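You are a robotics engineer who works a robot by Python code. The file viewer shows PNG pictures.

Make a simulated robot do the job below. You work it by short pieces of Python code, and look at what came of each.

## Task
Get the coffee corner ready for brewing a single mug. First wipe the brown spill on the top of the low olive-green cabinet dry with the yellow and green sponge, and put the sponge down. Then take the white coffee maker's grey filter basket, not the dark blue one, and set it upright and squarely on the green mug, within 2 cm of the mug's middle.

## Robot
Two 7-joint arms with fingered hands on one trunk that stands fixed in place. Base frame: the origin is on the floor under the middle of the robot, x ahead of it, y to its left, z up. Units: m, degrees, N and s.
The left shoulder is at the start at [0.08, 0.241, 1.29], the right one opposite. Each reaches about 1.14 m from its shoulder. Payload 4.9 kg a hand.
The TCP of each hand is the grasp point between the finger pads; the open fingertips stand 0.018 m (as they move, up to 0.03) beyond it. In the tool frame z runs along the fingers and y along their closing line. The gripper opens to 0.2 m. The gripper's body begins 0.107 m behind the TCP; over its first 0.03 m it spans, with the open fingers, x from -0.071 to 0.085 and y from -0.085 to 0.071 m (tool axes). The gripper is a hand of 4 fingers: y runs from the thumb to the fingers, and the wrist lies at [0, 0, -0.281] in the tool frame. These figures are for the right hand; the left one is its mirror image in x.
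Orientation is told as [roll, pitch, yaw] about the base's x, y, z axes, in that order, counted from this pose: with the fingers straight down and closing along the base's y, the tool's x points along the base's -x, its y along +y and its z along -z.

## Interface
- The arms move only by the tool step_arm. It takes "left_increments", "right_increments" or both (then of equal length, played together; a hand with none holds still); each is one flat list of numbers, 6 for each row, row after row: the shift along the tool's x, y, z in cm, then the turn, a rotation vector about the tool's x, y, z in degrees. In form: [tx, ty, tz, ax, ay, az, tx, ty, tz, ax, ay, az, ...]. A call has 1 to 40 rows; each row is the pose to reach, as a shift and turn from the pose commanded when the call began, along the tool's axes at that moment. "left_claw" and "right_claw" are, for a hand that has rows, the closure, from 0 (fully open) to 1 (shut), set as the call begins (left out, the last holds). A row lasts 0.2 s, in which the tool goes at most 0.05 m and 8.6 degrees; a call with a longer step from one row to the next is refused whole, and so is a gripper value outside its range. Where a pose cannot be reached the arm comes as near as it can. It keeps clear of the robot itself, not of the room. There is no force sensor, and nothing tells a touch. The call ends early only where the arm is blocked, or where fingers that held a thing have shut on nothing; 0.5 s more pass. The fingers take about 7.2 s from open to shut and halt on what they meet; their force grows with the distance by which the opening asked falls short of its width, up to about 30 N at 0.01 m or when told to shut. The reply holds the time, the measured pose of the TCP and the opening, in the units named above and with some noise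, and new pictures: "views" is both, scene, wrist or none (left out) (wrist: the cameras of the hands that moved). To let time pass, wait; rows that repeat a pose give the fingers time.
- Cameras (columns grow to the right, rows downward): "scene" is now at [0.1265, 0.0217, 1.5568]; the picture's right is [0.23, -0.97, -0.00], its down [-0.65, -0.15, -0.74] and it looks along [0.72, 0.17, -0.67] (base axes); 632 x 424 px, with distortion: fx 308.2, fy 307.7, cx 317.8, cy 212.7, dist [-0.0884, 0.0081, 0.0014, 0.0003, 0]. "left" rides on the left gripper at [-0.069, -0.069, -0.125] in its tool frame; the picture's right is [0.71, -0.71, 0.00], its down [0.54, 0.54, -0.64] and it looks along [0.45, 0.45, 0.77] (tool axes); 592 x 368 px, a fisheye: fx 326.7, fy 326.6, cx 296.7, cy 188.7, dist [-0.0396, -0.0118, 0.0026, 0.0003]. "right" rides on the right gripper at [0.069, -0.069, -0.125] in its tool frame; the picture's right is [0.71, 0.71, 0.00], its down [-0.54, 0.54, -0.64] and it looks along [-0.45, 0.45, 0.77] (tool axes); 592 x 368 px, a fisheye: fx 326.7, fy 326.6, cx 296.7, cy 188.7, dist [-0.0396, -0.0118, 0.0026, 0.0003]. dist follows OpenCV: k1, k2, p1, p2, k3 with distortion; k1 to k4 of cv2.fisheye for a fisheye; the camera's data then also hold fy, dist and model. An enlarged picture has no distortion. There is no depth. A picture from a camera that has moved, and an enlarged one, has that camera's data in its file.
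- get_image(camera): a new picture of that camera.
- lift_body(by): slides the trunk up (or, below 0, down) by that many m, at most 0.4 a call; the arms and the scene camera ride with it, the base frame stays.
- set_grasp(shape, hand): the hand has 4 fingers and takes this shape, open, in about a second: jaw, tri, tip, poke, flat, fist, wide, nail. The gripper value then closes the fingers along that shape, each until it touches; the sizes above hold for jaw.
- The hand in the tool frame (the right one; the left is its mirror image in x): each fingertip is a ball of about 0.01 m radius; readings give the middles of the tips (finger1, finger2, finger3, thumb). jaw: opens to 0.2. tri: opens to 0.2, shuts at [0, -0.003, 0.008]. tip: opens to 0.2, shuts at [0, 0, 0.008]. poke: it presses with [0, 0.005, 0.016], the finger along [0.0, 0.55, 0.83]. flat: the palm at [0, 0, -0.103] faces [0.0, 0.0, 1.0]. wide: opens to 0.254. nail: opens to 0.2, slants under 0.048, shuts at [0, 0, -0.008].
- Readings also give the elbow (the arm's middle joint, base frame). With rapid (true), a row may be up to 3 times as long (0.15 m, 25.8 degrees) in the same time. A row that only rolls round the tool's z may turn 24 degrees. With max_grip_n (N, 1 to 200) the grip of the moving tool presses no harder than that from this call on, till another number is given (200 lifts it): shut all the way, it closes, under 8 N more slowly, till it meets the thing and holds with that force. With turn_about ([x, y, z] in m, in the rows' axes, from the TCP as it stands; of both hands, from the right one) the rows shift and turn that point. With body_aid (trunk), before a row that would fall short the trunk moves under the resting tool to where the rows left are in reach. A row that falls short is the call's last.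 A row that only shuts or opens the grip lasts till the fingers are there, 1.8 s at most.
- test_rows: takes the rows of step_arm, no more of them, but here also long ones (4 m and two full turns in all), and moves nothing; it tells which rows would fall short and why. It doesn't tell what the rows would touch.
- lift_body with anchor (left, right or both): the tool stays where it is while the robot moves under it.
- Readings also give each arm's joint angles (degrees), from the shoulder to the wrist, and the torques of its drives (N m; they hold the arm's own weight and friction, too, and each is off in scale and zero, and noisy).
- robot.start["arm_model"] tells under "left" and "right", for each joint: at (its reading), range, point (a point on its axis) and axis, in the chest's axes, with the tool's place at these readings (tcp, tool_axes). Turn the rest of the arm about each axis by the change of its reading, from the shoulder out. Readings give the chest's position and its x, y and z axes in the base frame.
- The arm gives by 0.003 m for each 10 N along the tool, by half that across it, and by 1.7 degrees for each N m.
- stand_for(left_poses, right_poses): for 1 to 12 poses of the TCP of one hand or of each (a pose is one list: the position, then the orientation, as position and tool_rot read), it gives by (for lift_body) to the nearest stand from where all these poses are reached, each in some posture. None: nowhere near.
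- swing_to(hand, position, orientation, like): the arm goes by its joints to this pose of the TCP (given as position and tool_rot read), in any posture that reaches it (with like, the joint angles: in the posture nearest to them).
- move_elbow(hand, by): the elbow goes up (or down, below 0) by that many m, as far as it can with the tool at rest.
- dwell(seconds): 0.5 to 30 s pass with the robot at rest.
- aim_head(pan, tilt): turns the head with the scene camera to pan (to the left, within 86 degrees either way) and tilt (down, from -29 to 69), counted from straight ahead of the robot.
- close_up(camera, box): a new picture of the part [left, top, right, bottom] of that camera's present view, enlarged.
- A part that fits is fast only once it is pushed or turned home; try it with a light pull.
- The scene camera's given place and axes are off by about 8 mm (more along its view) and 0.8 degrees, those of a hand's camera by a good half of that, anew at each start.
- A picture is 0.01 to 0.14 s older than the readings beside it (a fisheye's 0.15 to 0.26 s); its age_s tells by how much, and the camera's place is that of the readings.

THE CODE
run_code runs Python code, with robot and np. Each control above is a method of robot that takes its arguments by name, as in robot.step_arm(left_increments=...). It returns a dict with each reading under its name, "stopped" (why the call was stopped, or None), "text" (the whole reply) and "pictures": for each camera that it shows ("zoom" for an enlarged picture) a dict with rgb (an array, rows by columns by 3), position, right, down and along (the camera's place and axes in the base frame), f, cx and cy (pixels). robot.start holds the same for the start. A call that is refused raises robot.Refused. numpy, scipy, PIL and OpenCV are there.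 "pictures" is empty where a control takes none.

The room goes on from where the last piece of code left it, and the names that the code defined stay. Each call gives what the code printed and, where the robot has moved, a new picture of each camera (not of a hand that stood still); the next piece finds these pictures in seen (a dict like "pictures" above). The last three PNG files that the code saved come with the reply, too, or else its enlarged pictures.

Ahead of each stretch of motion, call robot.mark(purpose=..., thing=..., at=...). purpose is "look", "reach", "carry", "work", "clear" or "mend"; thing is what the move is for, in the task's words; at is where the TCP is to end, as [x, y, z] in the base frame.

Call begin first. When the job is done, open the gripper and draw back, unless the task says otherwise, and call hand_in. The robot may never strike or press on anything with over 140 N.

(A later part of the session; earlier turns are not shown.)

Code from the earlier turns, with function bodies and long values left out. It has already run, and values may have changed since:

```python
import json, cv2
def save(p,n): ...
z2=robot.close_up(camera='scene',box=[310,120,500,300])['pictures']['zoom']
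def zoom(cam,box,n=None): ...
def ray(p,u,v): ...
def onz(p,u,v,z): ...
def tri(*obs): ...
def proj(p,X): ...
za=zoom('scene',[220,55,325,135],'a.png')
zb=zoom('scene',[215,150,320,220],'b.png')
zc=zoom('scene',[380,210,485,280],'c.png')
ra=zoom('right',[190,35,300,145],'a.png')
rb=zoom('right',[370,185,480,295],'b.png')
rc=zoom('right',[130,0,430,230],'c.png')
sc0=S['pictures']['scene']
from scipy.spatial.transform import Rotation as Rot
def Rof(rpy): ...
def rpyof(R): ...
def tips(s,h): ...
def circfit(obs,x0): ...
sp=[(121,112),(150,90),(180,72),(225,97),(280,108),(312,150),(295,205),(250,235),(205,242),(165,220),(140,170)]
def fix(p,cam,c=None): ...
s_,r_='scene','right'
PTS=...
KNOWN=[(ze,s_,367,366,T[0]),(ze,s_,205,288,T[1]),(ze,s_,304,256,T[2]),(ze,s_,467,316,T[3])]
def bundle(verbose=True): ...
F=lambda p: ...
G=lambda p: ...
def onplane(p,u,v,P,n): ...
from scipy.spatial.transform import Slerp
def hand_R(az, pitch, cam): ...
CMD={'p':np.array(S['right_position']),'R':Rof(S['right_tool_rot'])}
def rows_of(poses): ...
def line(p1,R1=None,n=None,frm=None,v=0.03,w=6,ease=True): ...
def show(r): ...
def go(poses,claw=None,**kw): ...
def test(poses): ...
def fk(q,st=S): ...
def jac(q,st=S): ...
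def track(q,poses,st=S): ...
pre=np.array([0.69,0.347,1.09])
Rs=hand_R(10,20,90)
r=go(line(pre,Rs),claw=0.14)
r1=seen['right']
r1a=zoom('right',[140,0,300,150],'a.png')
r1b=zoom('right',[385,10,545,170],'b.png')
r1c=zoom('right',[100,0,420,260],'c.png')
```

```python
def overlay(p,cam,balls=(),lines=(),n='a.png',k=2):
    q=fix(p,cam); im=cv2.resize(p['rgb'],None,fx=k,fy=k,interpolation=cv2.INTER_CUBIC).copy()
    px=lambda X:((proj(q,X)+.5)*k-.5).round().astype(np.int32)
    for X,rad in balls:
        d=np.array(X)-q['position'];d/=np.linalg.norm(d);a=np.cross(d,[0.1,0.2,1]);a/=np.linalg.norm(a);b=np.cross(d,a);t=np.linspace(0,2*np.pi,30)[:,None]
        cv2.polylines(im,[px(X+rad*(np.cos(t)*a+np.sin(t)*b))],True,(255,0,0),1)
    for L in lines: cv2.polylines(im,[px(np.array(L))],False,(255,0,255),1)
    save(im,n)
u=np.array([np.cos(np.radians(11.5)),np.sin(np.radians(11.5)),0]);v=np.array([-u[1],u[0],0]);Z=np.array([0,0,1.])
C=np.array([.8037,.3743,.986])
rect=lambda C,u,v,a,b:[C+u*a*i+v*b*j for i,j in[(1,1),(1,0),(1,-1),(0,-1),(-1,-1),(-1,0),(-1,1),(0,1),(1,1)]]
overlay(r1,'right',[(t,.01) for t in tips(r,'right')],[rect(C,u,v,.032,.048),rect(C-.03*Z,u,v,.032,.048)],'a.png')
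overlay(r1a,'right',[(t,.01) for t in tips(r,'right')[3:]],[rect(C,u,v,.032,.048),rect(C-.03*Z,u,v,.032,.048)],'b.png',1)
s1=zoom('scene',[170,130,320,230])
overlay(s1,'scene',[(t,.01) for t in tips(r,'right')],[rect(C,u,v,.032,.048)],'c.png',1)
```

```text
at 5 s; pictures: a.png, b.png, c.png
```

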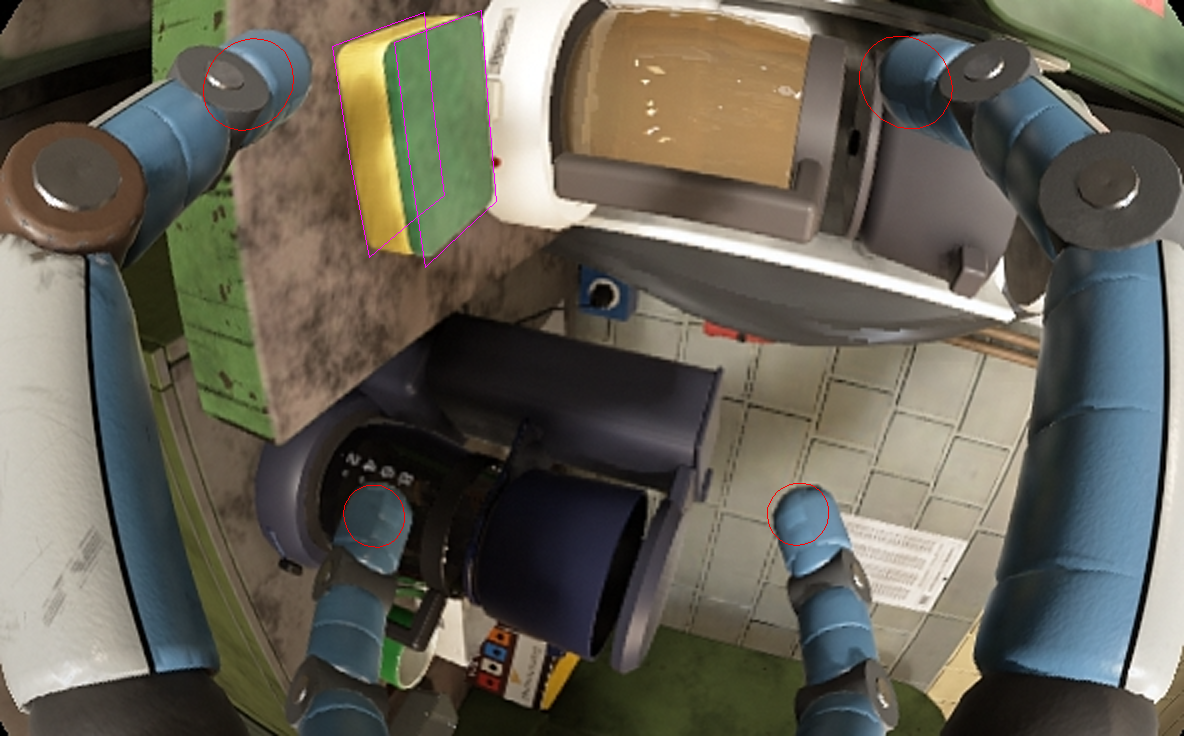

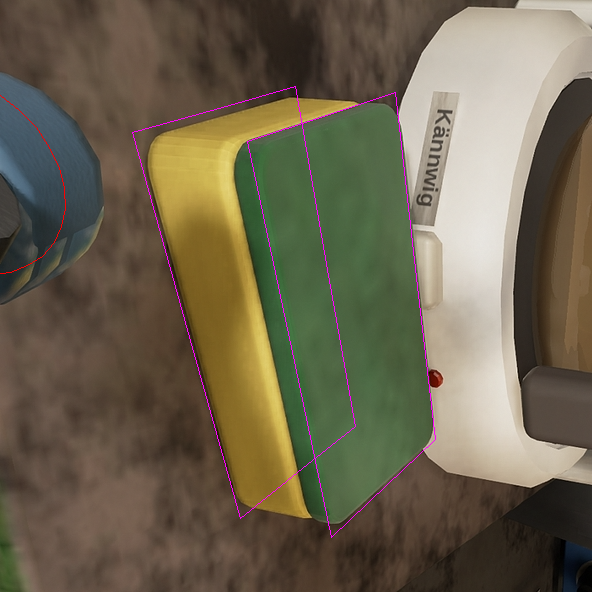

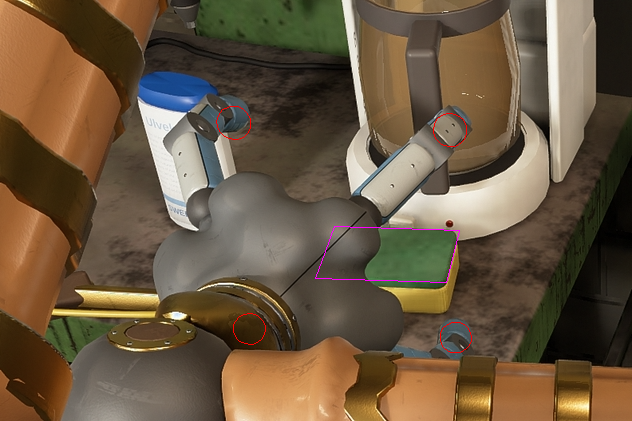

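```python
def ntips(st,rad):
    return np.array(st['right_position'])+np.array([[rad,0,.008],[0,rad,.008],[-rad,0,.008],[0,-rad,.008]])@Rof(st['right_tool_rot']).T
T1=ntips(r,.095)
KNOWN+= [(r1,r_,925/2,75/2,T1[0]),(r1,r_,806/2,515/2,T1[1]),(r1,r_,378/2,516/2,T1[2]),(r1,r_,265/2,75/2,T1[3]),(s1,s_,235,118,T1[0]),(s1,s_,455,122,T1[1]),(s1,s_,455,335,T1[2])]
W=bundle()
C=np.mean([W[k] for k in('sp_tnr','sp_tfr','sp_tfl','sp_tnl')],0);d=W['sp_tfl']+W['sp_tnl']-W['sp_tnr']-W['sp_tfr'];az=np.degrees(np.arctan2(d[1],d[0]))-90
print(C,az)
u=np.array([np.cos(np.radians(az)),np.sin(np.radians(az)),0]);v=np.array([-u[1],u[0],0])
print('handle uv',(W['hbot']-C)@u,(W['hbot']-C)@v)
print('bottom edge',[ (onplane(G(r1a),a,b,C-.032*u,u)-C).round(4) for a,b in[(152,190),(230,480)]],[(onplane(F(zb),a,b,C-.032*u,u)-C).round(4) for a,b in[(190,321),(345,327)]])
for p,pts in((G(r1a),[(247,143),(331,529),(434,441),(398,101)]),(F(zb),[(171,276),(360,284),(377,207),(197,201)])):
    print([(((onz(p,a,b,C[2])-C)@u).round(4),((onz(p,a,b,C[2])-C)@v).round(4)) for a,b in pts])
```

```text
mugrim [ 0.8577 -0.118   0.8775] [0.2, 0.1]
mugmark [ 0.8931 -0.1177  0.8641] [0.1, 0.0]
spilltip [ 0.8408 -0.2677  0.7843] [0.3, 0.2]
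redlabel [ 0.9874 -0.1398  0.8066] [0.5, 0.3]
blueled [0.8317 0.0013 0.8044] [0.2, 0.1]
whiteled [0.8644 0.3473 0.9733] [0.6, 0.9, 0.4]
sp_tnr [0.7854 0.3228 0.982 ] [1.2, 0.1, 0.3]
cheek [0.9656 0.291  0.9545] [0.1, 0.1]
tank [1.0858 0.291  1.0476] [0.8, 0.5]
cabR [ 0.7591 -0.2973  0.7849] [0.5, 0.3]
socket [1.4803 0.0122 0.8419] [0.1, 0.1]
tablecorner [0.7134 0.2628 0.9494] [1.2, 0.3, 0.1]
label [0.8649 0.412  0.9742] [0.3, 0.1]
tabface [0.8757 0.3307 1.2171] [0.6, 0.2]
cheektop [0.966  0.2909 1.2792] [0.1, 0.1]
hbot [0.8401 0.3469 1.0162] [0.4, 0.1]
sp_tfr [0.8412 0.3339 0.984 ] [0.1, 0.0]
sp_tfl [0.8225 0.4229 0.9841] [0.3, 0.1]
sp_tnl [0.7671 0.4122 0.9802] [0.4, 1.6, 0.3]
scene [-2.3  4.1 -4.9] [ 0.39 -0.26 -0.86]
right [ 0.1  0.3 15.1] [ 0.6   0.17 -0.03]
[0.80405596 0.37291612 0.98258369] 11.752291762650557
handle uv 0.029999975595429565 -0.03285813217275594
bottom edge [array([-0.0388,  0.0294, -0.0285]), array([-0.024 , -0.0418, -0.0293])] [array([-0.04  ,  0.035 , -0.0285]), array([-0.0237, -0.0433, -0.0291])]
[(np.float64(-0.0318), np.float64(0.0476)), (np.float64(-0.0306), np.float64(-0.0465)), (np.float64(0.0319), np.float64(-0.0487)), (np.float64(0.0338), np.float64(0.0458))]
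[(np.float64(-0.0311), np.float64(0.0479)), (np.float64(-0.0325), np.float64(-0.0479)), (np.float64(0.0324), np.float64(-0.0473)), (np.float64(0.0327), np.float64(0.0486))]
at 5 s; pictures: none, as the robot has not moved
```

```python
def upv(R): 
    z=R[:,2]; w=Z-z*z[2]; return w/np.linalg.norm(w)
def tcp_for(ball,R,a=.0572): return np.array(ball)+a*upv(R)-.008*R[:,2]
ZT=.953
Rs=hand_R(az,17,90)
ball=C-.010*u-.001*v; ball[2]=ZT+.019
Pg=tcp_for(ball,Rs); print(Pg)
robot.mark(purpose='reach',thing='yellow and green sponge',at=Pg.round(3).tolist())
r=go(line(Pg+.012*Z,Rs,n=8))
```

```text
[0.80335229 0.37174832 1.02903961]
{'stopped': None, 'time_s': 8.1, 'right_position': [0.8036, 0.3709, 1.0419], 'right_tool_rot': [66.5, 42.2, -94.8], 'right_grip_width': 0.1697, 'right_shape': 'jaw', 'right_fingertips': [[0.094, -0.0006, 0.0083], [0.0, 0.0947, 0.0081], [-0.0952, 0.0, 0.0076], [-0.0001, -0.0967, 0.0078]], 'right_joint angles': [-14.3, 73.3, -88.4, 73.9, 0.1, -76.6, 134.1], 'right_joint torques': [0.64, 52.2, 14.33, 3.47, -2.34, -0.02, -0.45], 'right_elbow': [0.4835, -0.0981, 1.1629], "right joints allow a turn about the tool's z of": [70.0, -340.0], 'chest position': [0.0066, 0.0038, 1.2895]}
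err mm [ 0.2 -0.8  0.9] deg [-0.34  0.12 -0.18]
at 8 s; pictures: scene, right
```

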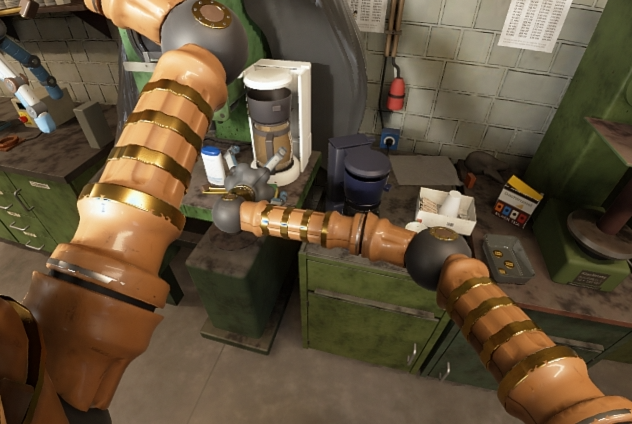

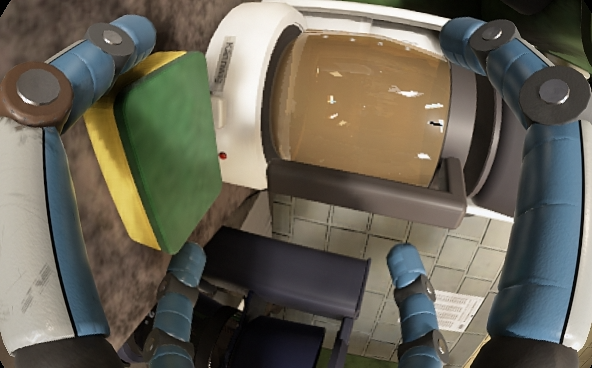

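```python
r2=seen['right']
r2a=zoom('right',[60,10,320,270],'b.png')
overlay(r2,'right',[(t,.01) for t in tips(r,'right')],[rect(C,u,v,.032,.048),rect(C-.03*Z,u,v,.032,.048)],'a.png')
print(proj(G(r2a),[W[k] for k in('whiteled','label','hbot','sp_tnr','sp_tfr','sp_tfl','sp_tnl')]))
```

```text
[[437.3097346  371.21490158]
 [432.42524544 214.1022049 ]
 [508.22908608 413.28108789]
 [348.70961946 530.04105384]
 [435.2556603  425.65541536]
 [390.06291486 189.14433749]
 [230.56894927 253.43903055]]
at 8 s; pictures: b.png, a.png
```

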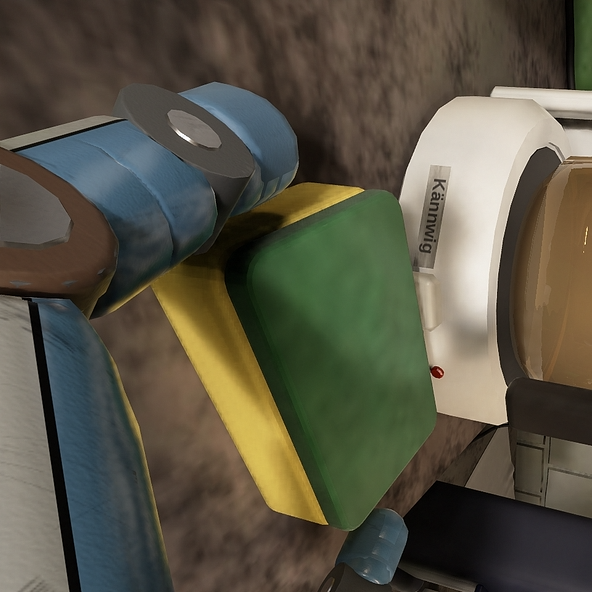

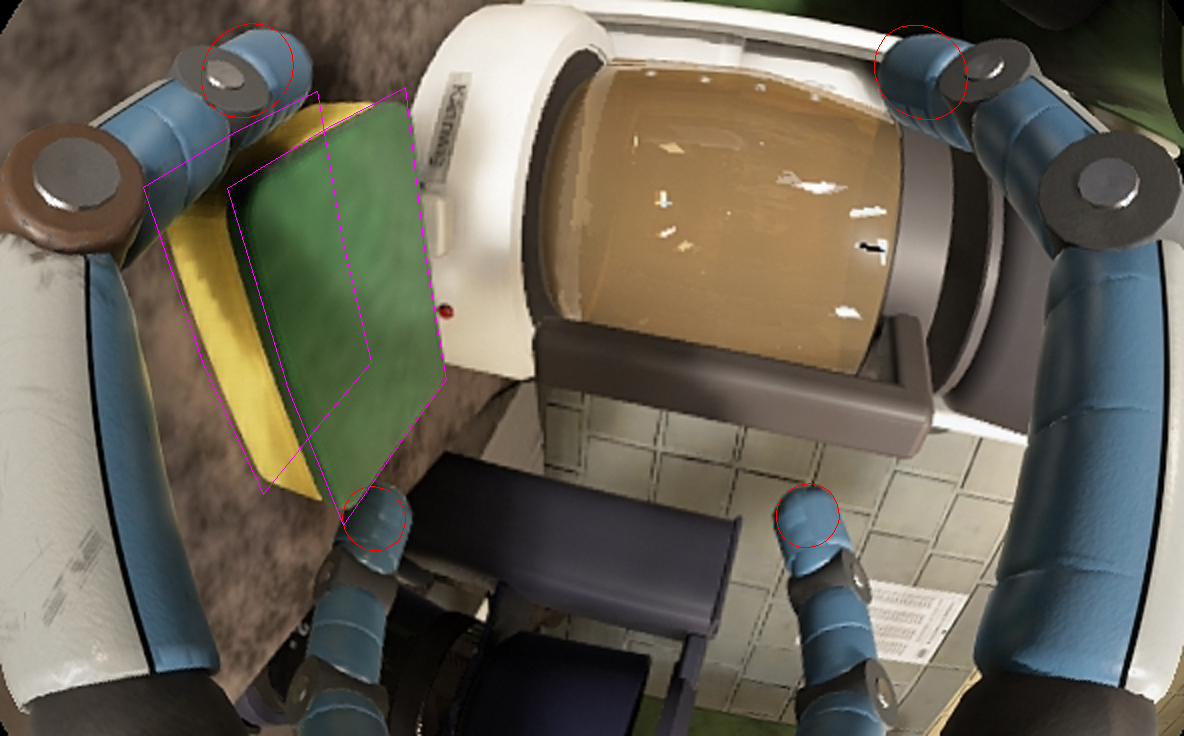

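```python
Pg=Pg+.002*u
ps=line(Pg,Rs,n=6,ease=False); r=go(ps+[ps[-1]]*3,claw=0.325)
print(tips(r,'right'))
```

```text
{'stopped': None, 'time_s': 10.3, 'right_position': [0.8053, 0.3727, 1.028], 'right_tool_rot': [66.5, 42.2, -94.8], 'right_grip_width': 0.098, 'right_shape': 'jaw', 'right_fingertips': [[0.0537, -0.0001, 0.0083], [0.0004, 0.0538, 0.0071], [-0.056, 0.0022, 0.008], [-0.0003, -0.062, 0.0074]], 'right_joint angles': [-14.6, 73.1, -89.6, 72.9, -0.1, -75.9, 135.4], 'right_joint torques': [0.86, 52.54, 14.11, 2.68, -2.08, -0.15, -0.35], 'right_elbow': [0.4836, -0.0926, 1.1608], "right joints allow a turn about the tool's z of": [70.0, -340.0], 'chest position': [0.0066, 0.0038, 1.2894]}
err mm [-0.   0.5 -1. ] deg [-0.34  0.12 -0.18]
[[0.81636516 0.41398483 1.06155168]
 [0.83057649 0.33952537 1.06272108]
 [0.81007944 0.33145793 0.98951508]
 [0.79076983 0.41401308 0.9834921 ]]
at 10 s; pictures: scene, right
```

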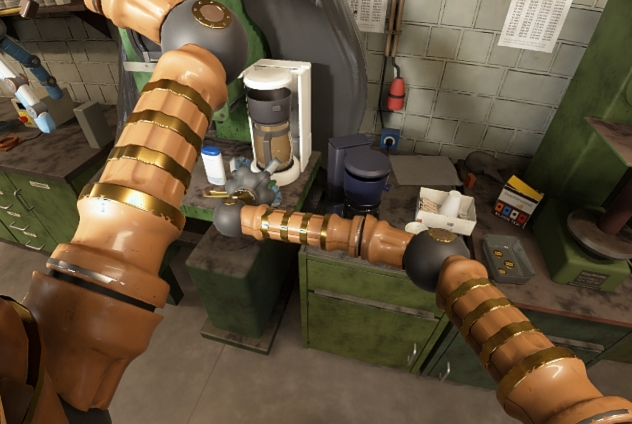

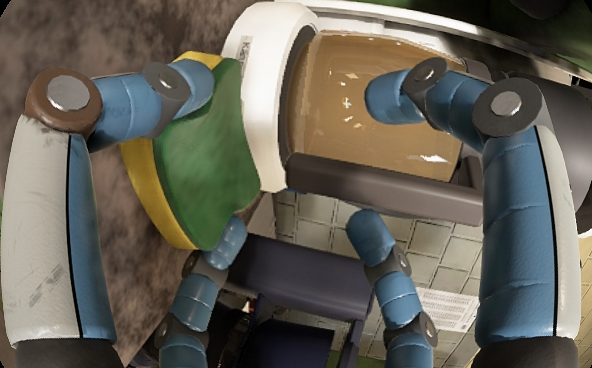

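```python
print(r['text'])
r3=seen['right']
r3a=zoom('right',[80,20,340,280],'a.png')
r3b=zoom('right',[260,20,520,280],'b.png')
s3=zoom('scene',[200,110,335,200],'c.png')
print(proj(G(r3a),[W[k] for k in('whiteled','label','hbot')]),proj(G(r3b),[W['hbot']]))
```

```text
time_s: 10.3
left_position: [0.4105, 0.6287, 1.3772]
left_tool_rot: [-0.1, 0.1, 0.1]
left_grip_width: 0.1996
left_shape: jaw
left_fingertips: [[-0.1104, -0.0001, 0.0084], [-0.0001, 0.1099, 0.0081], [0.1099, 0.0004, 0.0082], [-0.0002, -0.1095, 0.0075]]
left_joint angles: [-1.0, 110.6, 58.7, 98.5, -117.5, -115.3, -19.7]
left_joint torques: [0.55, 25.55, -14.53, -7.4, -0.13, -0.06, -0.15]
left_elbow: [0.4945, 0.268, 1.4703]
right_position: [0.8053, 0.3727, 1.028]
right_tool_rot: [66.5, 42.2, -94.8]
right_grip_width: 0.098
right_shape: jaw
right_fingertips: [[0.0537, -0.0001, 0.0083], [0.0004, 0.0538, 0.0071], [-0.056, 0.0022, 0.008], [-0.0003, -0.062, 0.0074]]
right_joint angles: [-14.6, 73.1, -89.6, 72.9, -0.1, -75.9, 135.4]
right_joint torques: [0.86, 52.54, 14.11, 2.68, -2.08, -0.15, -0.35]
right_elbow: [0.4836, -0.0926, 1.1608]
right joints allow a turn about the tool's z of: [70.0, -340.0]
trunk travel left (down, up): [-0.307, 0.533]
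chest position: [0.0066, 0.0038, 1.2894]
chest axes: [[1.0, 0.0, -0.0048], [0.0, 1.0, -0.0025], [0.0048, 0.0025, 1.0]]
head pan, tilt: [13.4, 41.8]
[[416.12061381 352.92828128]
 [415.67444393 179.74590439]
 [500.10375875 401.73616412]] [[ 56.52774323 401.67258537]]
at 10 s; pictures: a.png, b.png, c.png
```

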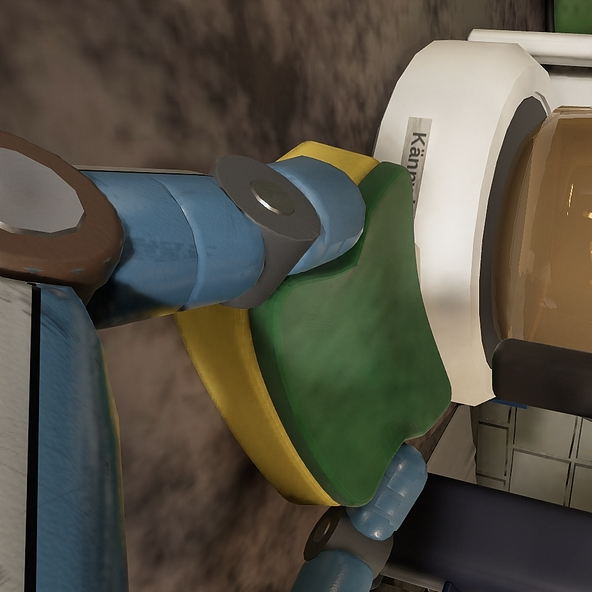

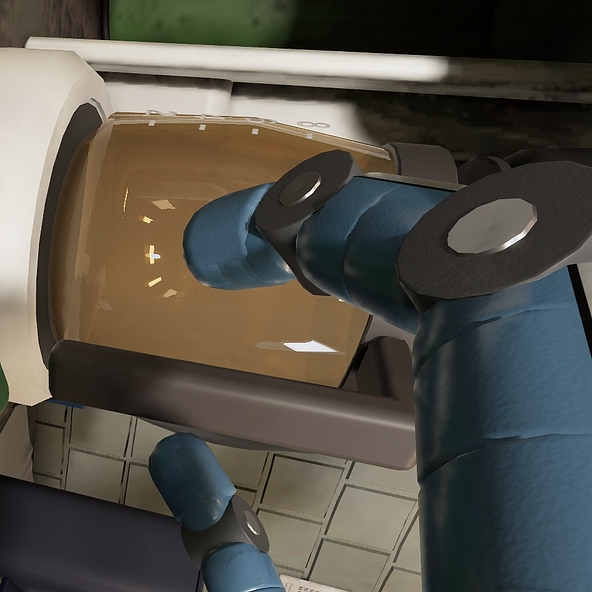

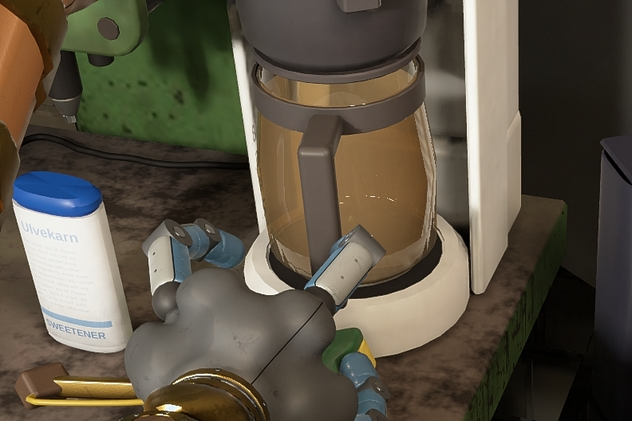

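```python
robot.mark(purpose='carry',thing='yellow and green sponge',at=[0.835,-0.23,0.87])
r=go(line(Pg-.055*u+.03*Z-.04*v,Rs,n=5))
print(tips(r,'right'))
```

```text
{'stopped': None, 'time_s': 11.8, 'right_position': [0.7575, 0.3212, 1.0595], 'right_tool_rot': [66.5, 42.3, -94.8], 'right_grip_width': 0.0991, 'right_shape': 'jaw', 'right_fingertips': [[0.0539, 0.0006, 0.008], [0.0003, 0.0537, 0.0075], [-0.058, 0.0019, 0.0076], [-0.0004, -0.0622, 0.0071]], 'right_joint angles': [-6.8, 73.3, -90.5, 89.9, 0.2, -85.4, 134.0], 'right_joint torques': [0.35, 47.82, 16.62, 3.1, -2.33, -0.1, -0.34], 'right_elbow': [0.4976, -0.1495, 1.1615], "right joints allow a turn about the tool's z of": [80.0, -350.0], 'chest position': [0.0065, 0.0033, 1.2897]}
err mm [-2.1 -0.6  0.5] deg [-0.24  0.11 -0.18]
[[0.76853373 0.36206274 1.09382293]
 [0.78310519 0.28803244 1.09391392]
 [0.76168306 0.2786691  1.01951257]
 [0.74262011 0.3625892  1.01494741]]
at 12 s; pictures: scene, right
```

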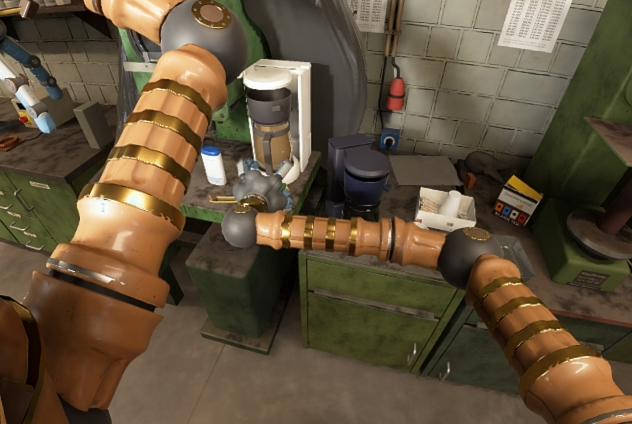

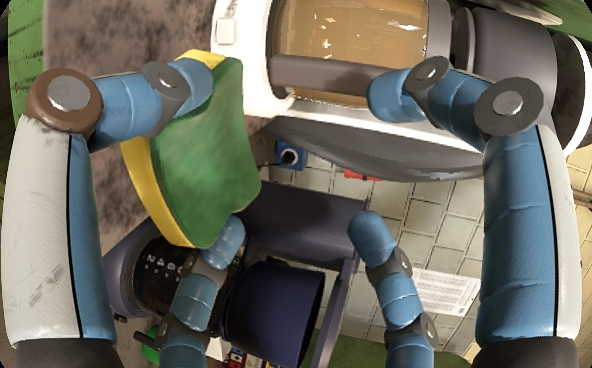

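```python
r4=seen['right']; r4a=zoom('right',[430,0,592,162]); r4b=zoom('right',[200,0,400,200])
from scipy.interpolate import CubicSpline
def curve(pts,R1=None,n=None,v=0.03,frm=None,rspan=(0,1)):
    p0,Ra=frm if frm else (CMD['p'],CMD['R']); R1=Ra if R1 is None else R1
    P=np.vstack([p0,pts]);s=np.r_[0,np.cumsum(np.linalg.norm(np.diff(P,axis=0),axis=1))]
    cs=CubicSpline(s/s[-1],P,bc_type='natural'); n=n or int(np.ceil(s[-1]/v))
    t=np.arange(1,n+1)/n; t=np.clip(0.4*t+0.6*(3*t**2-2*t**3),0,1); sl=Slerp([0,1],Rot.from_matrix([Ra,R1]))
    return [(cs(k),sl(np.clip((k-rspan[0])/(rspan[1]-rspan[0]),0,1)).as_matrix()) for k in t]
Rw=hand_R(20,17,90)
ps=curve([[.715,.17,1.06],[.71,0.0,1.045],[.755,-.18,.98],[.825,-.24,.885]],Rw)
print(np.array([p for p,_ in ps]).round(3)); test(ps)
save(r4a,'a.png')
```

```text
[[ 0.755  0.308  1.059]
 [ 0.749  0.29   1.06 ]
 [ 0.741  0.268  1.06 ]
 [ 0.733  0.243  1.06 ]
 [ 0.725  0.215  1.061]
 [ 0.718  0.184  1.06 ]
 [ 0.712  0.151  1.059]
 [ 0.708  0.115  1.058]
 [ 0.707  0.078  1.055]
 [ 0.708  0.04   1.051]
 [ 0.71  -0.     1.045]
 [ 0.714 -0.04   1.038]
 [ 0.72  -0.079  1.029]
 [ 0.728 -0.115  1.017]
 [ 0.738 -0.146  1.003]
 [ 0.75  -0.172  0.986]
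 [ 0.764 -0.192  0.967]
 [ 0.779 -0.208  0.948]
 [ 0.793 -0.219  0.928]
 [ 0.806 -0.228  0.911]
 [ 0.817 -0.235  0.896]
 [ 0.825 -0.24   0.885]]
every row is in reach
right fingertips at the last pose, as now bent (base frame): [[0.829, -0.198, 0.919], [0.855, -0.27, 0.919], [0.835, -0.281, 0.845], [0.804, -0.2, 0.84]]
at 12 s; pictures: scene, a.png
```

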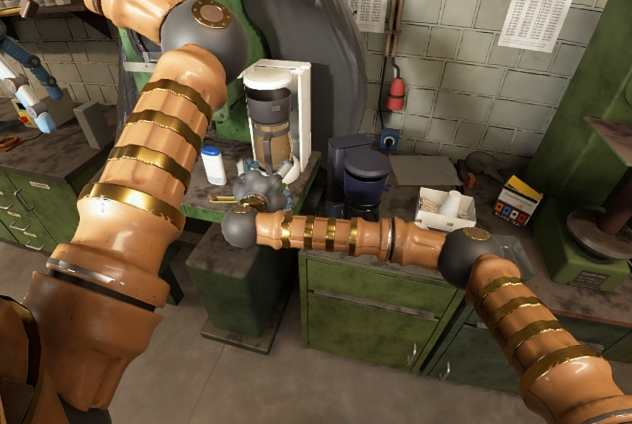

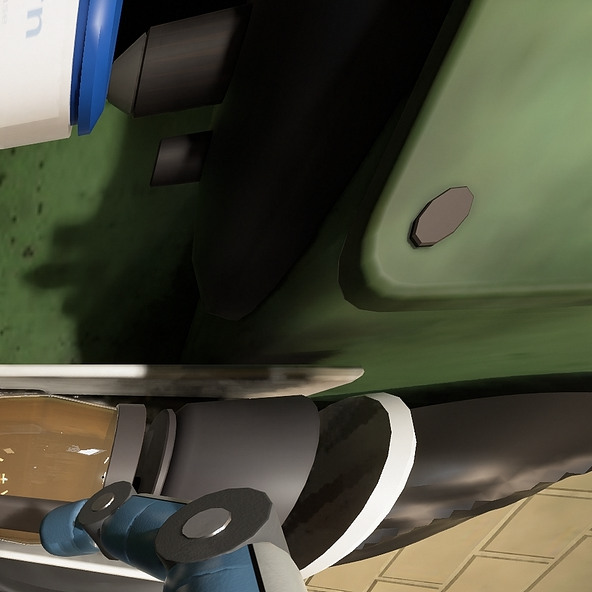

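```python
robot.mark(purpose='carry',thing='yellow and green sponge',at=[0.825,-0.24,0.885])
r=go(ps)
print(tips(r,'right'))
```

```text
{'stopped': None, 'time_s': 17.3, 'right_position': [0.825, -0.2405, 0.8862], 'right_tool_rot': [66.8, 42.7, -86.0], 'right_grip_width': 0.0988, 'right_shape': 'jaw', 'right_fingertips': [[0.0539, 0.0006, 0.008], [-0.0006, 0.0545, 0.0084], [-0.058, 0.0019, 0.0076], [-0.0004, -0.0622, 0.0071]], 'right_joint angles': [65.4, 69.1, -115.9, 104.8, -26.0, -27.3, 141.6], 'right_joint torques': [0.39, 35.37, 15.89, 5.32, -0.86, -0.53, -0.36], 'right_elbow': [0.2874, -0.6002, 1.1141], "right joints allow a turn about the tool's z of": [150.0, -360.0], 'chest position': [0.0052, -0.0012, 1.29]}
err mm [ 0.  -0.5  1.2] deg [ 0.16 -0.12  0.17]
[[ 0.82968478 -0.19869623  0.92084199]
 [ 0.85636338 -0.27055322  0.92017518]
 [ 0.83562943 -0.28163771  0.84594986]
 [ 0.80425016 -0.20147901  0.84185796]]
at 17 s; pictures: scene, right
```

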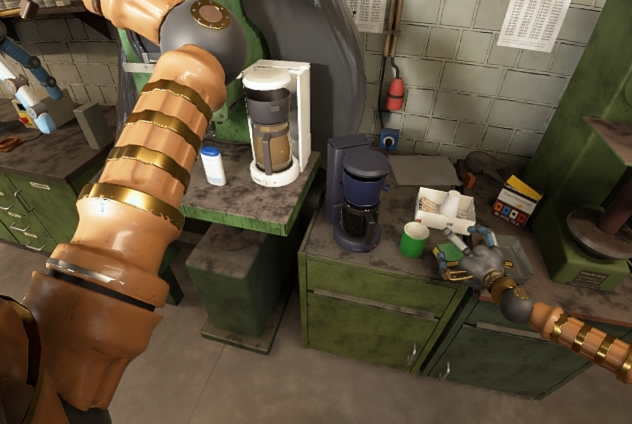

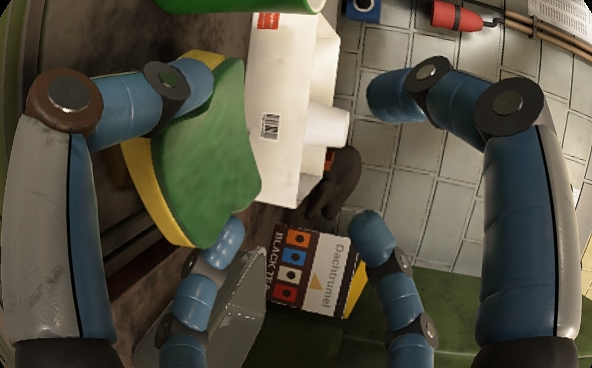

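```python
r5=seen['right']; st5=r
r5a=zoom('right',[140,0,380,240],'a.png')
s5=zoom('scene',[395,180,530,290],'b.png')
r5b=zoom('right',[80,30,320,270],'c.png')
```

```text
at 17 s; pictures: a.png, b.png, c.png
```

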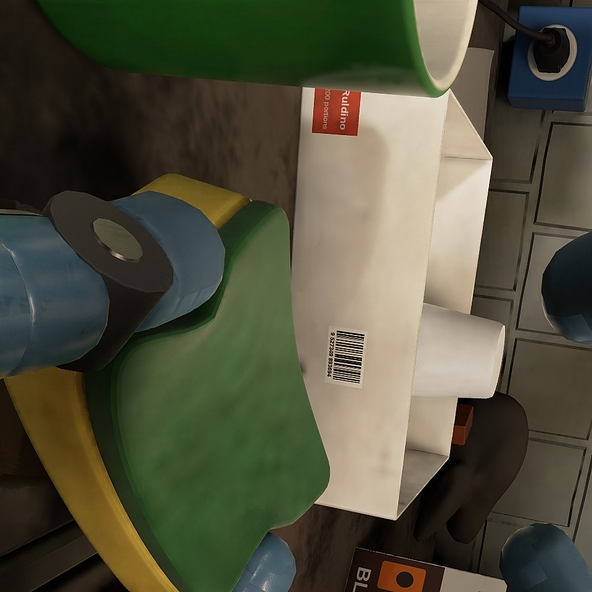

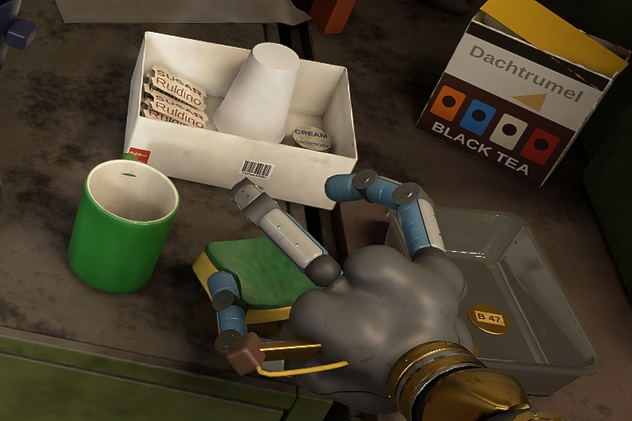

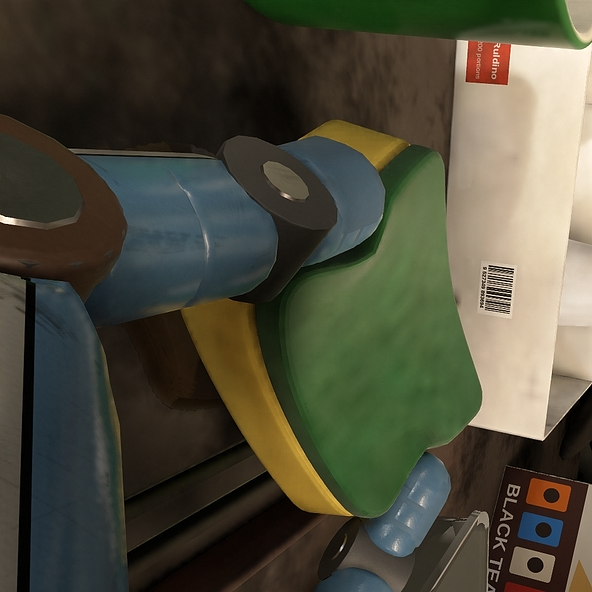

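```python
PTS['barcode']=[(zc,s_,413,89),(rc,r_,132,318),(r5a,r_,346,357)]
PTS['boxTR']=[(zc,s_,571,70),(r5a,r_,396,520)]
PTS['redcorner']=[(zc,s_,246,60),(r5a,r_,358,136),(ra,r_,168,563)]
PTS['cuptop']=[(s5,s_,275,56),(r5a,r_,500,361),(rc,r_,73,385)]
PTS['teadot']=[(s5,s_,449,101),(r5b,r_,551,495)]
PTS['socket'].append((r5a,r_,553,52))
PTS['held_fl']=[(s5,s_,209,243),(r5b,r_,438,153)]
PTS['held_flb']=[(s5,s_,193,267),(r5b,r_,334,121)]
W=bundle()
a_,b_=W['boxTR'],W['redcorner'];n_=np.cross(a_-b_,Z)
print('box bottom',[onplane(G(r5a),x,y,W['barcode'],n_).round(4) for x,y in[(302,100),(293,240)]],[onplane(F(zc),x,y,W['barcode'],n_).round(4) for x,y in[(532,152),(280,100)]])
print('spill',np.array([onz(G(ra),x,y,0.783).round(3) for x,y in sp]))
print('spill5',np.array([onz(G(r5b),x,y,0.783).round(3) for x,y in [(128,330),(150,385),(170,408),(160,143)]]))
```

```text
mugrim [ 0.8598 -0.1201  0.8758] [0.2, 0.1]
mugmark [ 0.8954 -0.1198  0.8624] [0.0, 0.0]
spilltip [ 0.8433 -0.2708  0.7821] [0.4, 0.2]
redlabel [ 0.9903 -0.1423  0.8047] [0.4, 0.2]
blueled [ 8.340e-01 -6.000e-04  8.019e-01] [0.2, 0.2]
whiteled [0.8665 0.3472 0.9707] [0.4, 1.3, 0.4]
sp_tnr [0.7871 0.3221 0.9797] [1.0, 0.5, 0.4]
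cheek [0.9676 0.29   0.9525] [0.2, 0.1]
tank [1.0874 0.2899 1.0463] [0.8, 0.5]
cabR [ 0.7612 -0.3005  0.7826] [0.5, 0.3]
socket [1.4873 0.0096 0.8386] [0.1, 1.6, 0.7]
tablecorner [0.7142 0.2614 0.9471] [1.7, 0.4, 0.2]
label [0.8686 0.4125 0.9708] [0.2, 0.1]
tabface [0.8767 0.331  1.2163] [1.0, 0.2]
cheektop [0.9679 0.2912 1.2782] [0.3, 0.1]
hbot [0.8422 0.3467 1.0142] [0.3, 0.1]
sp_tfr [0.8434 0.3335 0.9816] [0.2, 0.0]
sp_tfl [0.826  0.4235 0.9808] [0.2, 0.0]
sp_tnl [0.7693 0.4126 0.9773] [0.4, 0.9, 0.3]
barcode [ 0.9882 -0.2496  0.8131] [0.3, 0.3, 0.1]
boxTR [ 0.9906 -0.3301  0.8462] [0.5, 0.2]
redcorner [ 0.9982 -0.1518  0.8076] [0.6, 0.5, 14.6]
cuptop [ 1.0886 -0.2561  0.8766] [0.5, 0.1, 0.5]
teadot [ 1.1334 -0.4432  0.8234] [0.2, 0.1]
held_fl [ 0.8455 -0.191   0.845 ] [0.1, 0.0]
held_flb [ 0.8434 -0.1857  0.8157] [0.4, 0.1]
scene [-4.4  4.5 -5.1] [ 0.38 -0.06 -0.93]
right [ 0.6  0.3 14.5] [ 0.67 -0.08 -0.19]
box bottom [array([ 0.9928, -0.1401,  0.782 ]), array([ 0.9903, -0.1989,  0.7816])] [array([ 0.9849, -0.3275,  0.7827]), array([ 0.9912, -0.1783,  0.7841])]
spill [[ 0.843 -0.271  0.783]
 [ 0.827 -0.267  0.783]
 [ 0.812 -0.262  0.783]
 [ 0.807 -0.243  0.783]
 [ 0.794 -0.224  0.783]
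 [ 0.798 -0.203  0.783]
 [ 0.821 -0.194  0.783]
 [ 0.846 -0.2    0.783]
 [ 0.863 -0.212  0.783]
 [ 0.867 -0.231  0.783]
 [ 0.857 -0.251  0.783]]
spill5 [[ 0.804 -0.24   0.783]
 [ 0.808 -0.256  0.783]
 [ 0.813 -0.264  0.783]
 [ 0.819 -0.196  0.783]]
at 17 s; pictures: none, as the robot has not moved
```

```python
del PTS['redcorner']
ZW=.848
robot.mark(purpose='work',thing='brown spill',at=[0.853,-0.25,ZW])
ps=line([.822,-.243,ZW],Rw,n=6); ps+=line([.853,-.25,ZW],Rw,n=4,frm=ps[-1])
r=go(ps)
print(tips(r,'right'))
s6=zoom('scene',[395,200,500,290],'b.png')
```

```text
{'stopped': None, 'time_s': 19.8, 'right_position': [0.8523, -0.2504, 0.8473], 'right_tool_rot': [66.7, 42.8, -86.2], 'right_grip_width': 0.0984, 'right_shape': 'jaw', 'right_fingertips': [[0.0539, 0.0006, 0.008], [-0.0006, 0.0545, 0.0084], [-0.0578, 0.0037, 0.0076], [0.0004, -0.0618, 0.0077]], 'right_joint angles': [63.6, 64.5, -113.7, 96.2, -30.3, -21.8, 142.9], 'right_joint torques': [1.42, 35.73, 13.28, 4.25, -0.59, -0.77, -0.49], 'right_elbow': [0.2908, -0.5795, 1.0845], "right joints allow a turn about the tool's z of": [160.0, -360.0], 'chest position': [0.0049, -0.001, 1.29]}
err mm [-0.7 -0.4 -0.7] deg [ 0.26 -0.04  0.04]
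[[ 0.85712955 -0.20866455  0.88200443]
 [ 0.88364134 -0.28058164  0.88118155]
 [ 0.86355345 -0.29242258  0.80831599]
 [ 0.83225306 -0.21071339  0.80369056]]
at 20 s; pictures: scene, right, b.png
```

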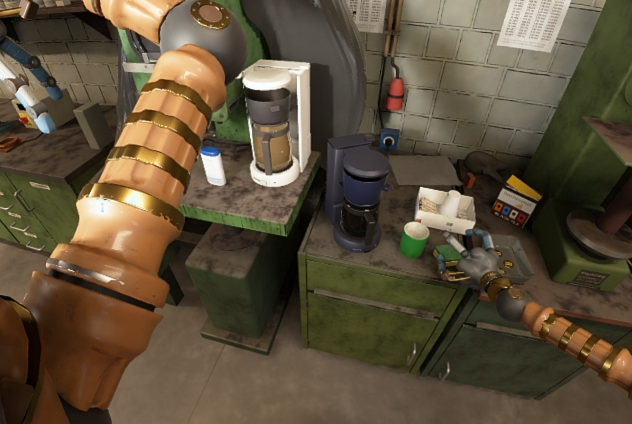

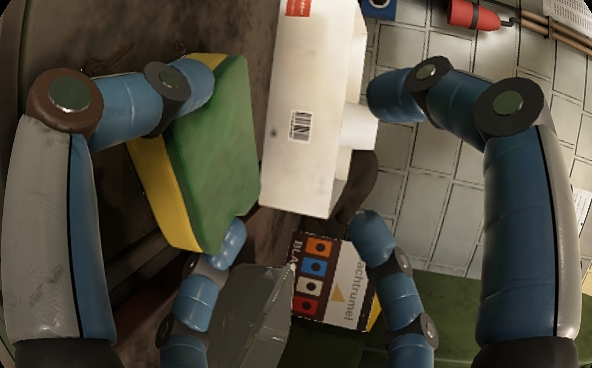

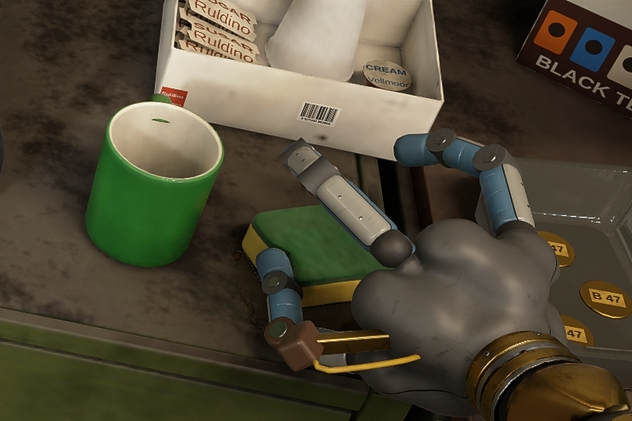

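```python
r6a=zoom('right',[50,0,270,140],'a.png')
r6b=zoom('right',[70,90,230,280],'b.png')
print(onz(F(s6),243,250,.784),onz(F(s6),255,214,.81))
```

```text
[ 0.85898369 -0.19573227  0.784     ] [ 0.87164956 -0.19791069  0.81      ]
at 20 s; pictures: a.png, b.png
```

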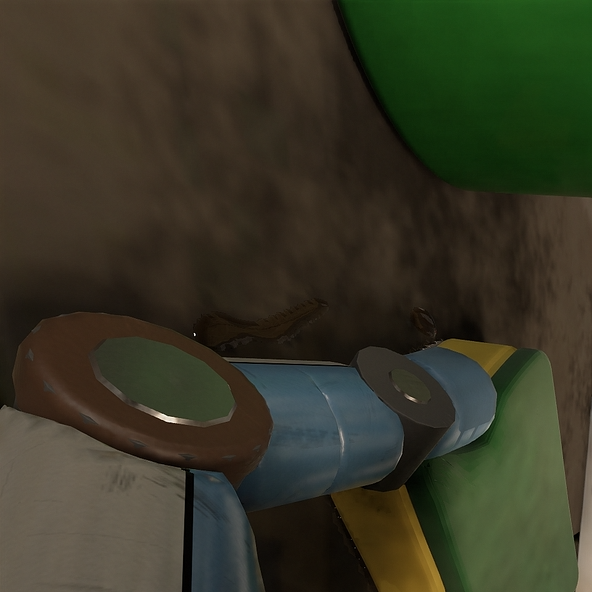

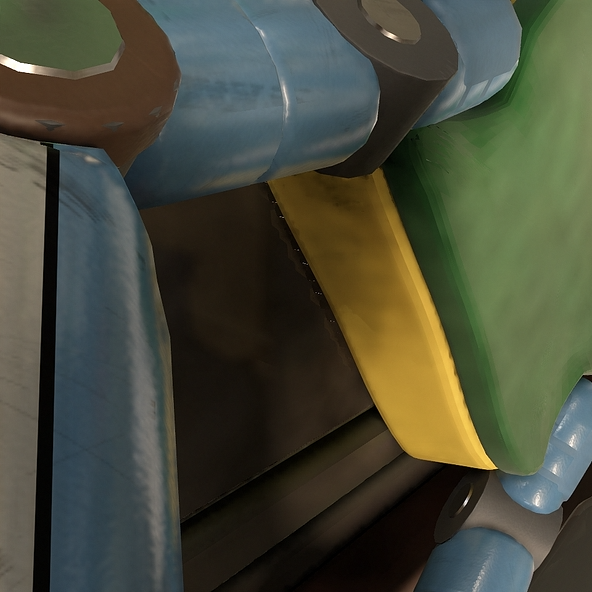

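```python
print([onz(G(r6a),x,y,.783).round(3) for x,y in[(200,325),(325,303),(420,312)]])
loop=[[.857,-.234,ZW],[.83,-.227,ZW],[.803,-.211,ZW],[.796,-.228,ZW],[.817,-.254,ZW],[.85,-.256,ZW]]
robot.mark(purpose='work',thing='brown spill',at=[0.862,-0.24,ZW])
ps=curve(loop+loop+[[.862,-.24,ZW]],n=32)
mug=np.array([.860,-.120]);print(min(np.linalg.norm(p[:2]+[.02,.055]-mug) for p,_ in ps))
r=go(ps)
r7a=zoom('right',[50,0,270,140],'a.png')
r7b=zoom('right',[70,90,230,280],'b.png')
s7=zoom('scene',[395,200,500,290],'c.png')
```

```text
[array([ 0.793, -0.202,  0.783]), array([ 0.82 , -0.195,  0.783]), array([ 0.851, -0.192,  0.783])]
0.04792152486833349
{'stopped': None, 'time_s': 26.4, 'right_position': [0.861, -0.2403, 0.8474], 'right_tool_rot': [66.5, 42.6, -86.2], 'right_grip_width': 0.0983, 'right_shape': 'jaw', 'right_fingertips': [[0.0539, 0.0006, 0.008], [-0.0006, 0.0545, 0.0084], [-0.0578, 0.0037, 0.0076], [0.0004, -0.0618, 0.0077]], 'right_joint angles': [61.7, 64.3, -113.1, 95.2, -29.2, -22.4, 142.1], 'right_joint torques': [0.51, 34.66, 14.09, 5.87, -0.48, -0.14, -0.32], 'right_elbow': [0.3059, -0.5738, 1.0803], "right joints allow a turn about the tool's z of": [160.0, -360.0], 'chest position': [0.0051, -0.001, 1.2897]}
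err mm [-1.  -0.3 -0.6] deg [0.05 0.09 0.18]
at 26 s; pictures: scene, right, a.png, b.png, c.png
```

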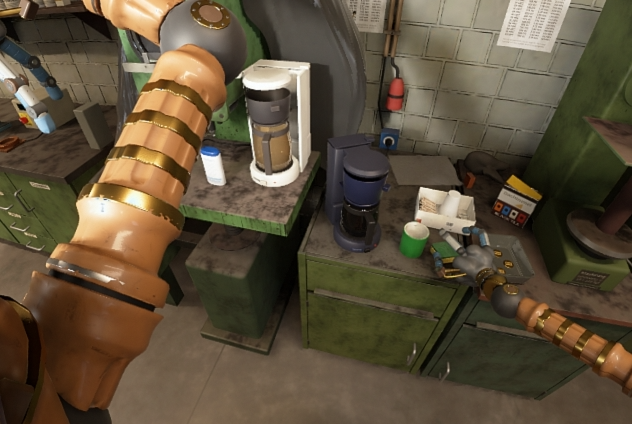

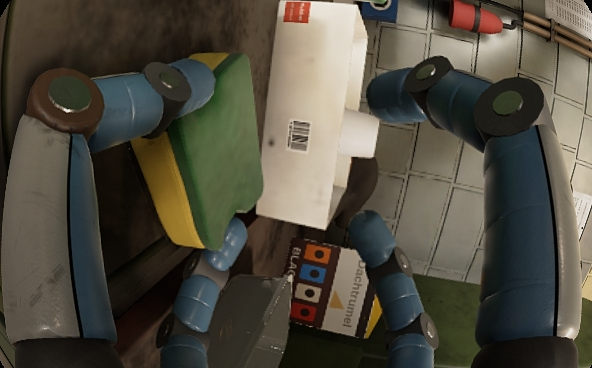

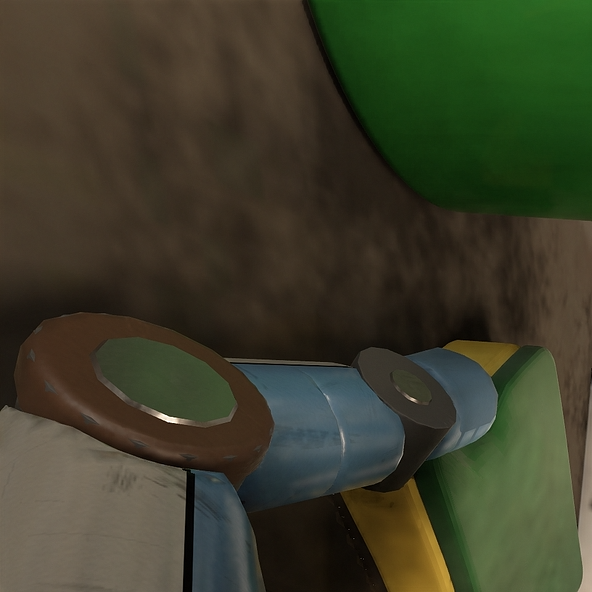

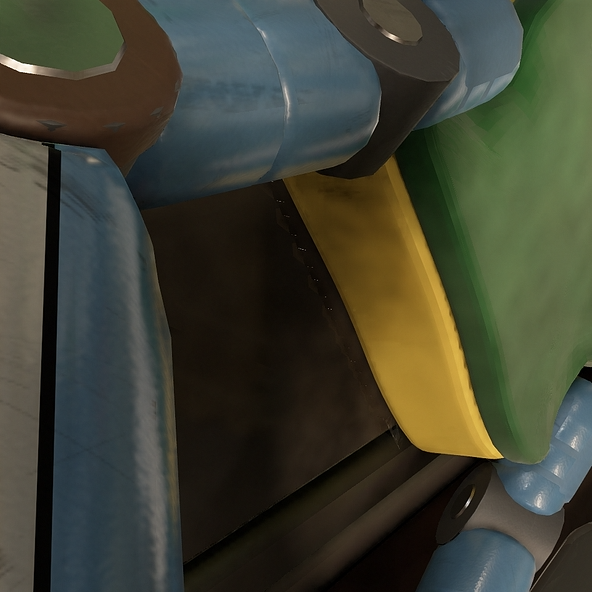

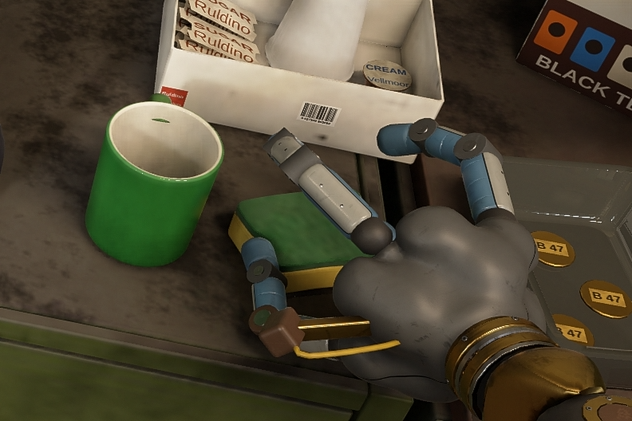

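```python
def bright(p,g=2.5): return np.clip(p['rgb'].astype(float)*g,0,255).astype(np.uint8)
save(bright(r7b,3.5),'a.png')
s7b=zoom('scene',[420,245,470,285]); save(bright(s7b,2),'b.png')
SP=np.array([onz(G(ra),x,y,0.783) for x,y in sp+sp[:1]])
def campose(P,R,base):
    q=dict(base); q['position']=np.array(P)+R@[.069,-.069,-.125]
    q['right']=R@np.array([.7071,.7071,0]);q['down']=R@np.array([-.5417,.5417,-.6428]);q['along']=R@np.array([-.4545,.4545,.766]);return q
im=seen['right']['rgb'].copy()
for P,c in [([.79,-.22,.93],(255,0,0)),([.764,-.192,.967],(0,255,0)),([.738,-.146,1.003],(0,255,255)),([.72,-.079,1.029],(255,0,255)),([.79,-.2,1.0],(255,255,0))]:
    cv2.polylines(im,[proj(G(campose(P,Rw,seen['right'])),SP).astype(np.int32)],False,c,1)
save(im,'c.png')
```

```text
at 26 s; pictures: a.png, b.png, c.png
```

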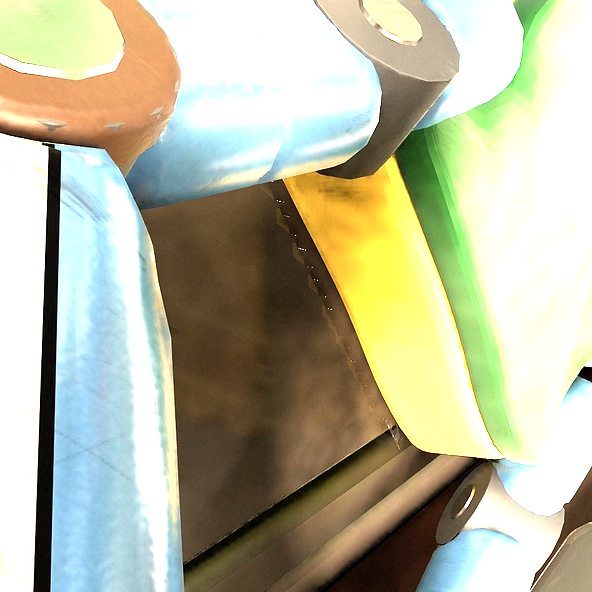

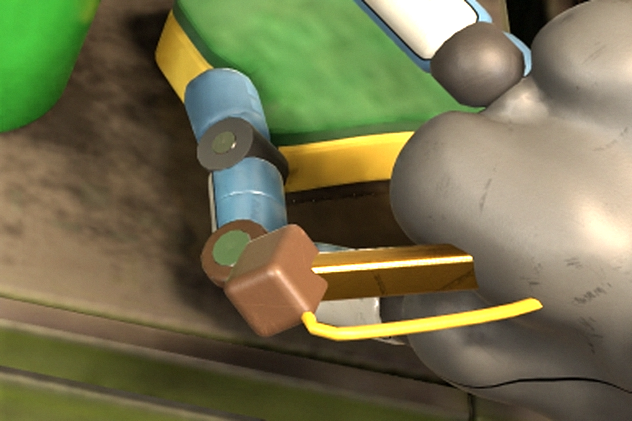

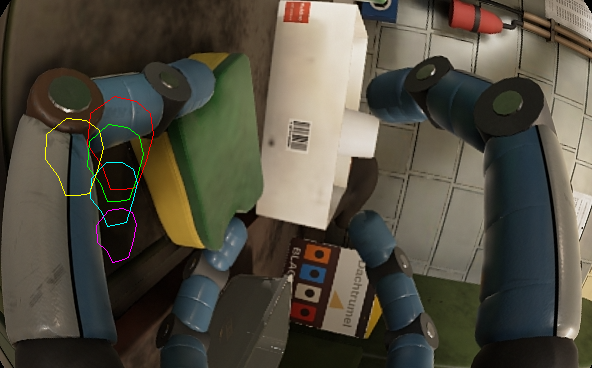

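```python
robot.mark(purpose='work',thing='brown spill',at=[0.738,-0.146,1.0])
ps=line([.80,-.238,ZW+.004],Rw,n=9,ease=False)
ps+=curve([[.792,-.235,.875],[.77,-.205,.945],[.738,-.146,1.0]],n=9,frm=ps[-1])
r=go(ps)
r8a=zoom('right',[70,135,170,245]); save(bright(r8a,2),'a.png')
overlay(r8a,'right',[],[SP],'b.png',1)
s8=zoom('scene',[395,200,500,290],'c.png')
```

```text
{'stopped': None, 'time_s': 30.5, 'right_position': [0.7386, -0.144, 0.9993], 'right_tool_rot': [66.6, 42.6, -86.2], 'right_grip_width': 0.0987, 'right_shape': 'jaw', 'right_fingertips': [[0.0545, 0.0007, 0.0079], [-0.0006, 0.0545, 0.0084], [-0.0575, 0.0029, 0.0085], [0.0004, -0.0618, 0.0077]], 'right_joint angles': [61.8, 78.4, -114.8, 128.3, -12.4, -50.2, 136.0], 'right_joint torques': [0.55, 32.92, 14.8, 4.51, -1.84, -0.25, -0.43], 'right_elbow': [0.3165, -0.6081, 1.1841], "right joints allow a turn about the tool's z of": [130.0, -360.0], 'chest position': [0.005, -0.0009, 1.2899]}
err mm [ 0.6  2.  -0.7] deg [0.05 0.02 0.11]
at 30 s; pictures: scene, right, a.png, b.png, c.png
```

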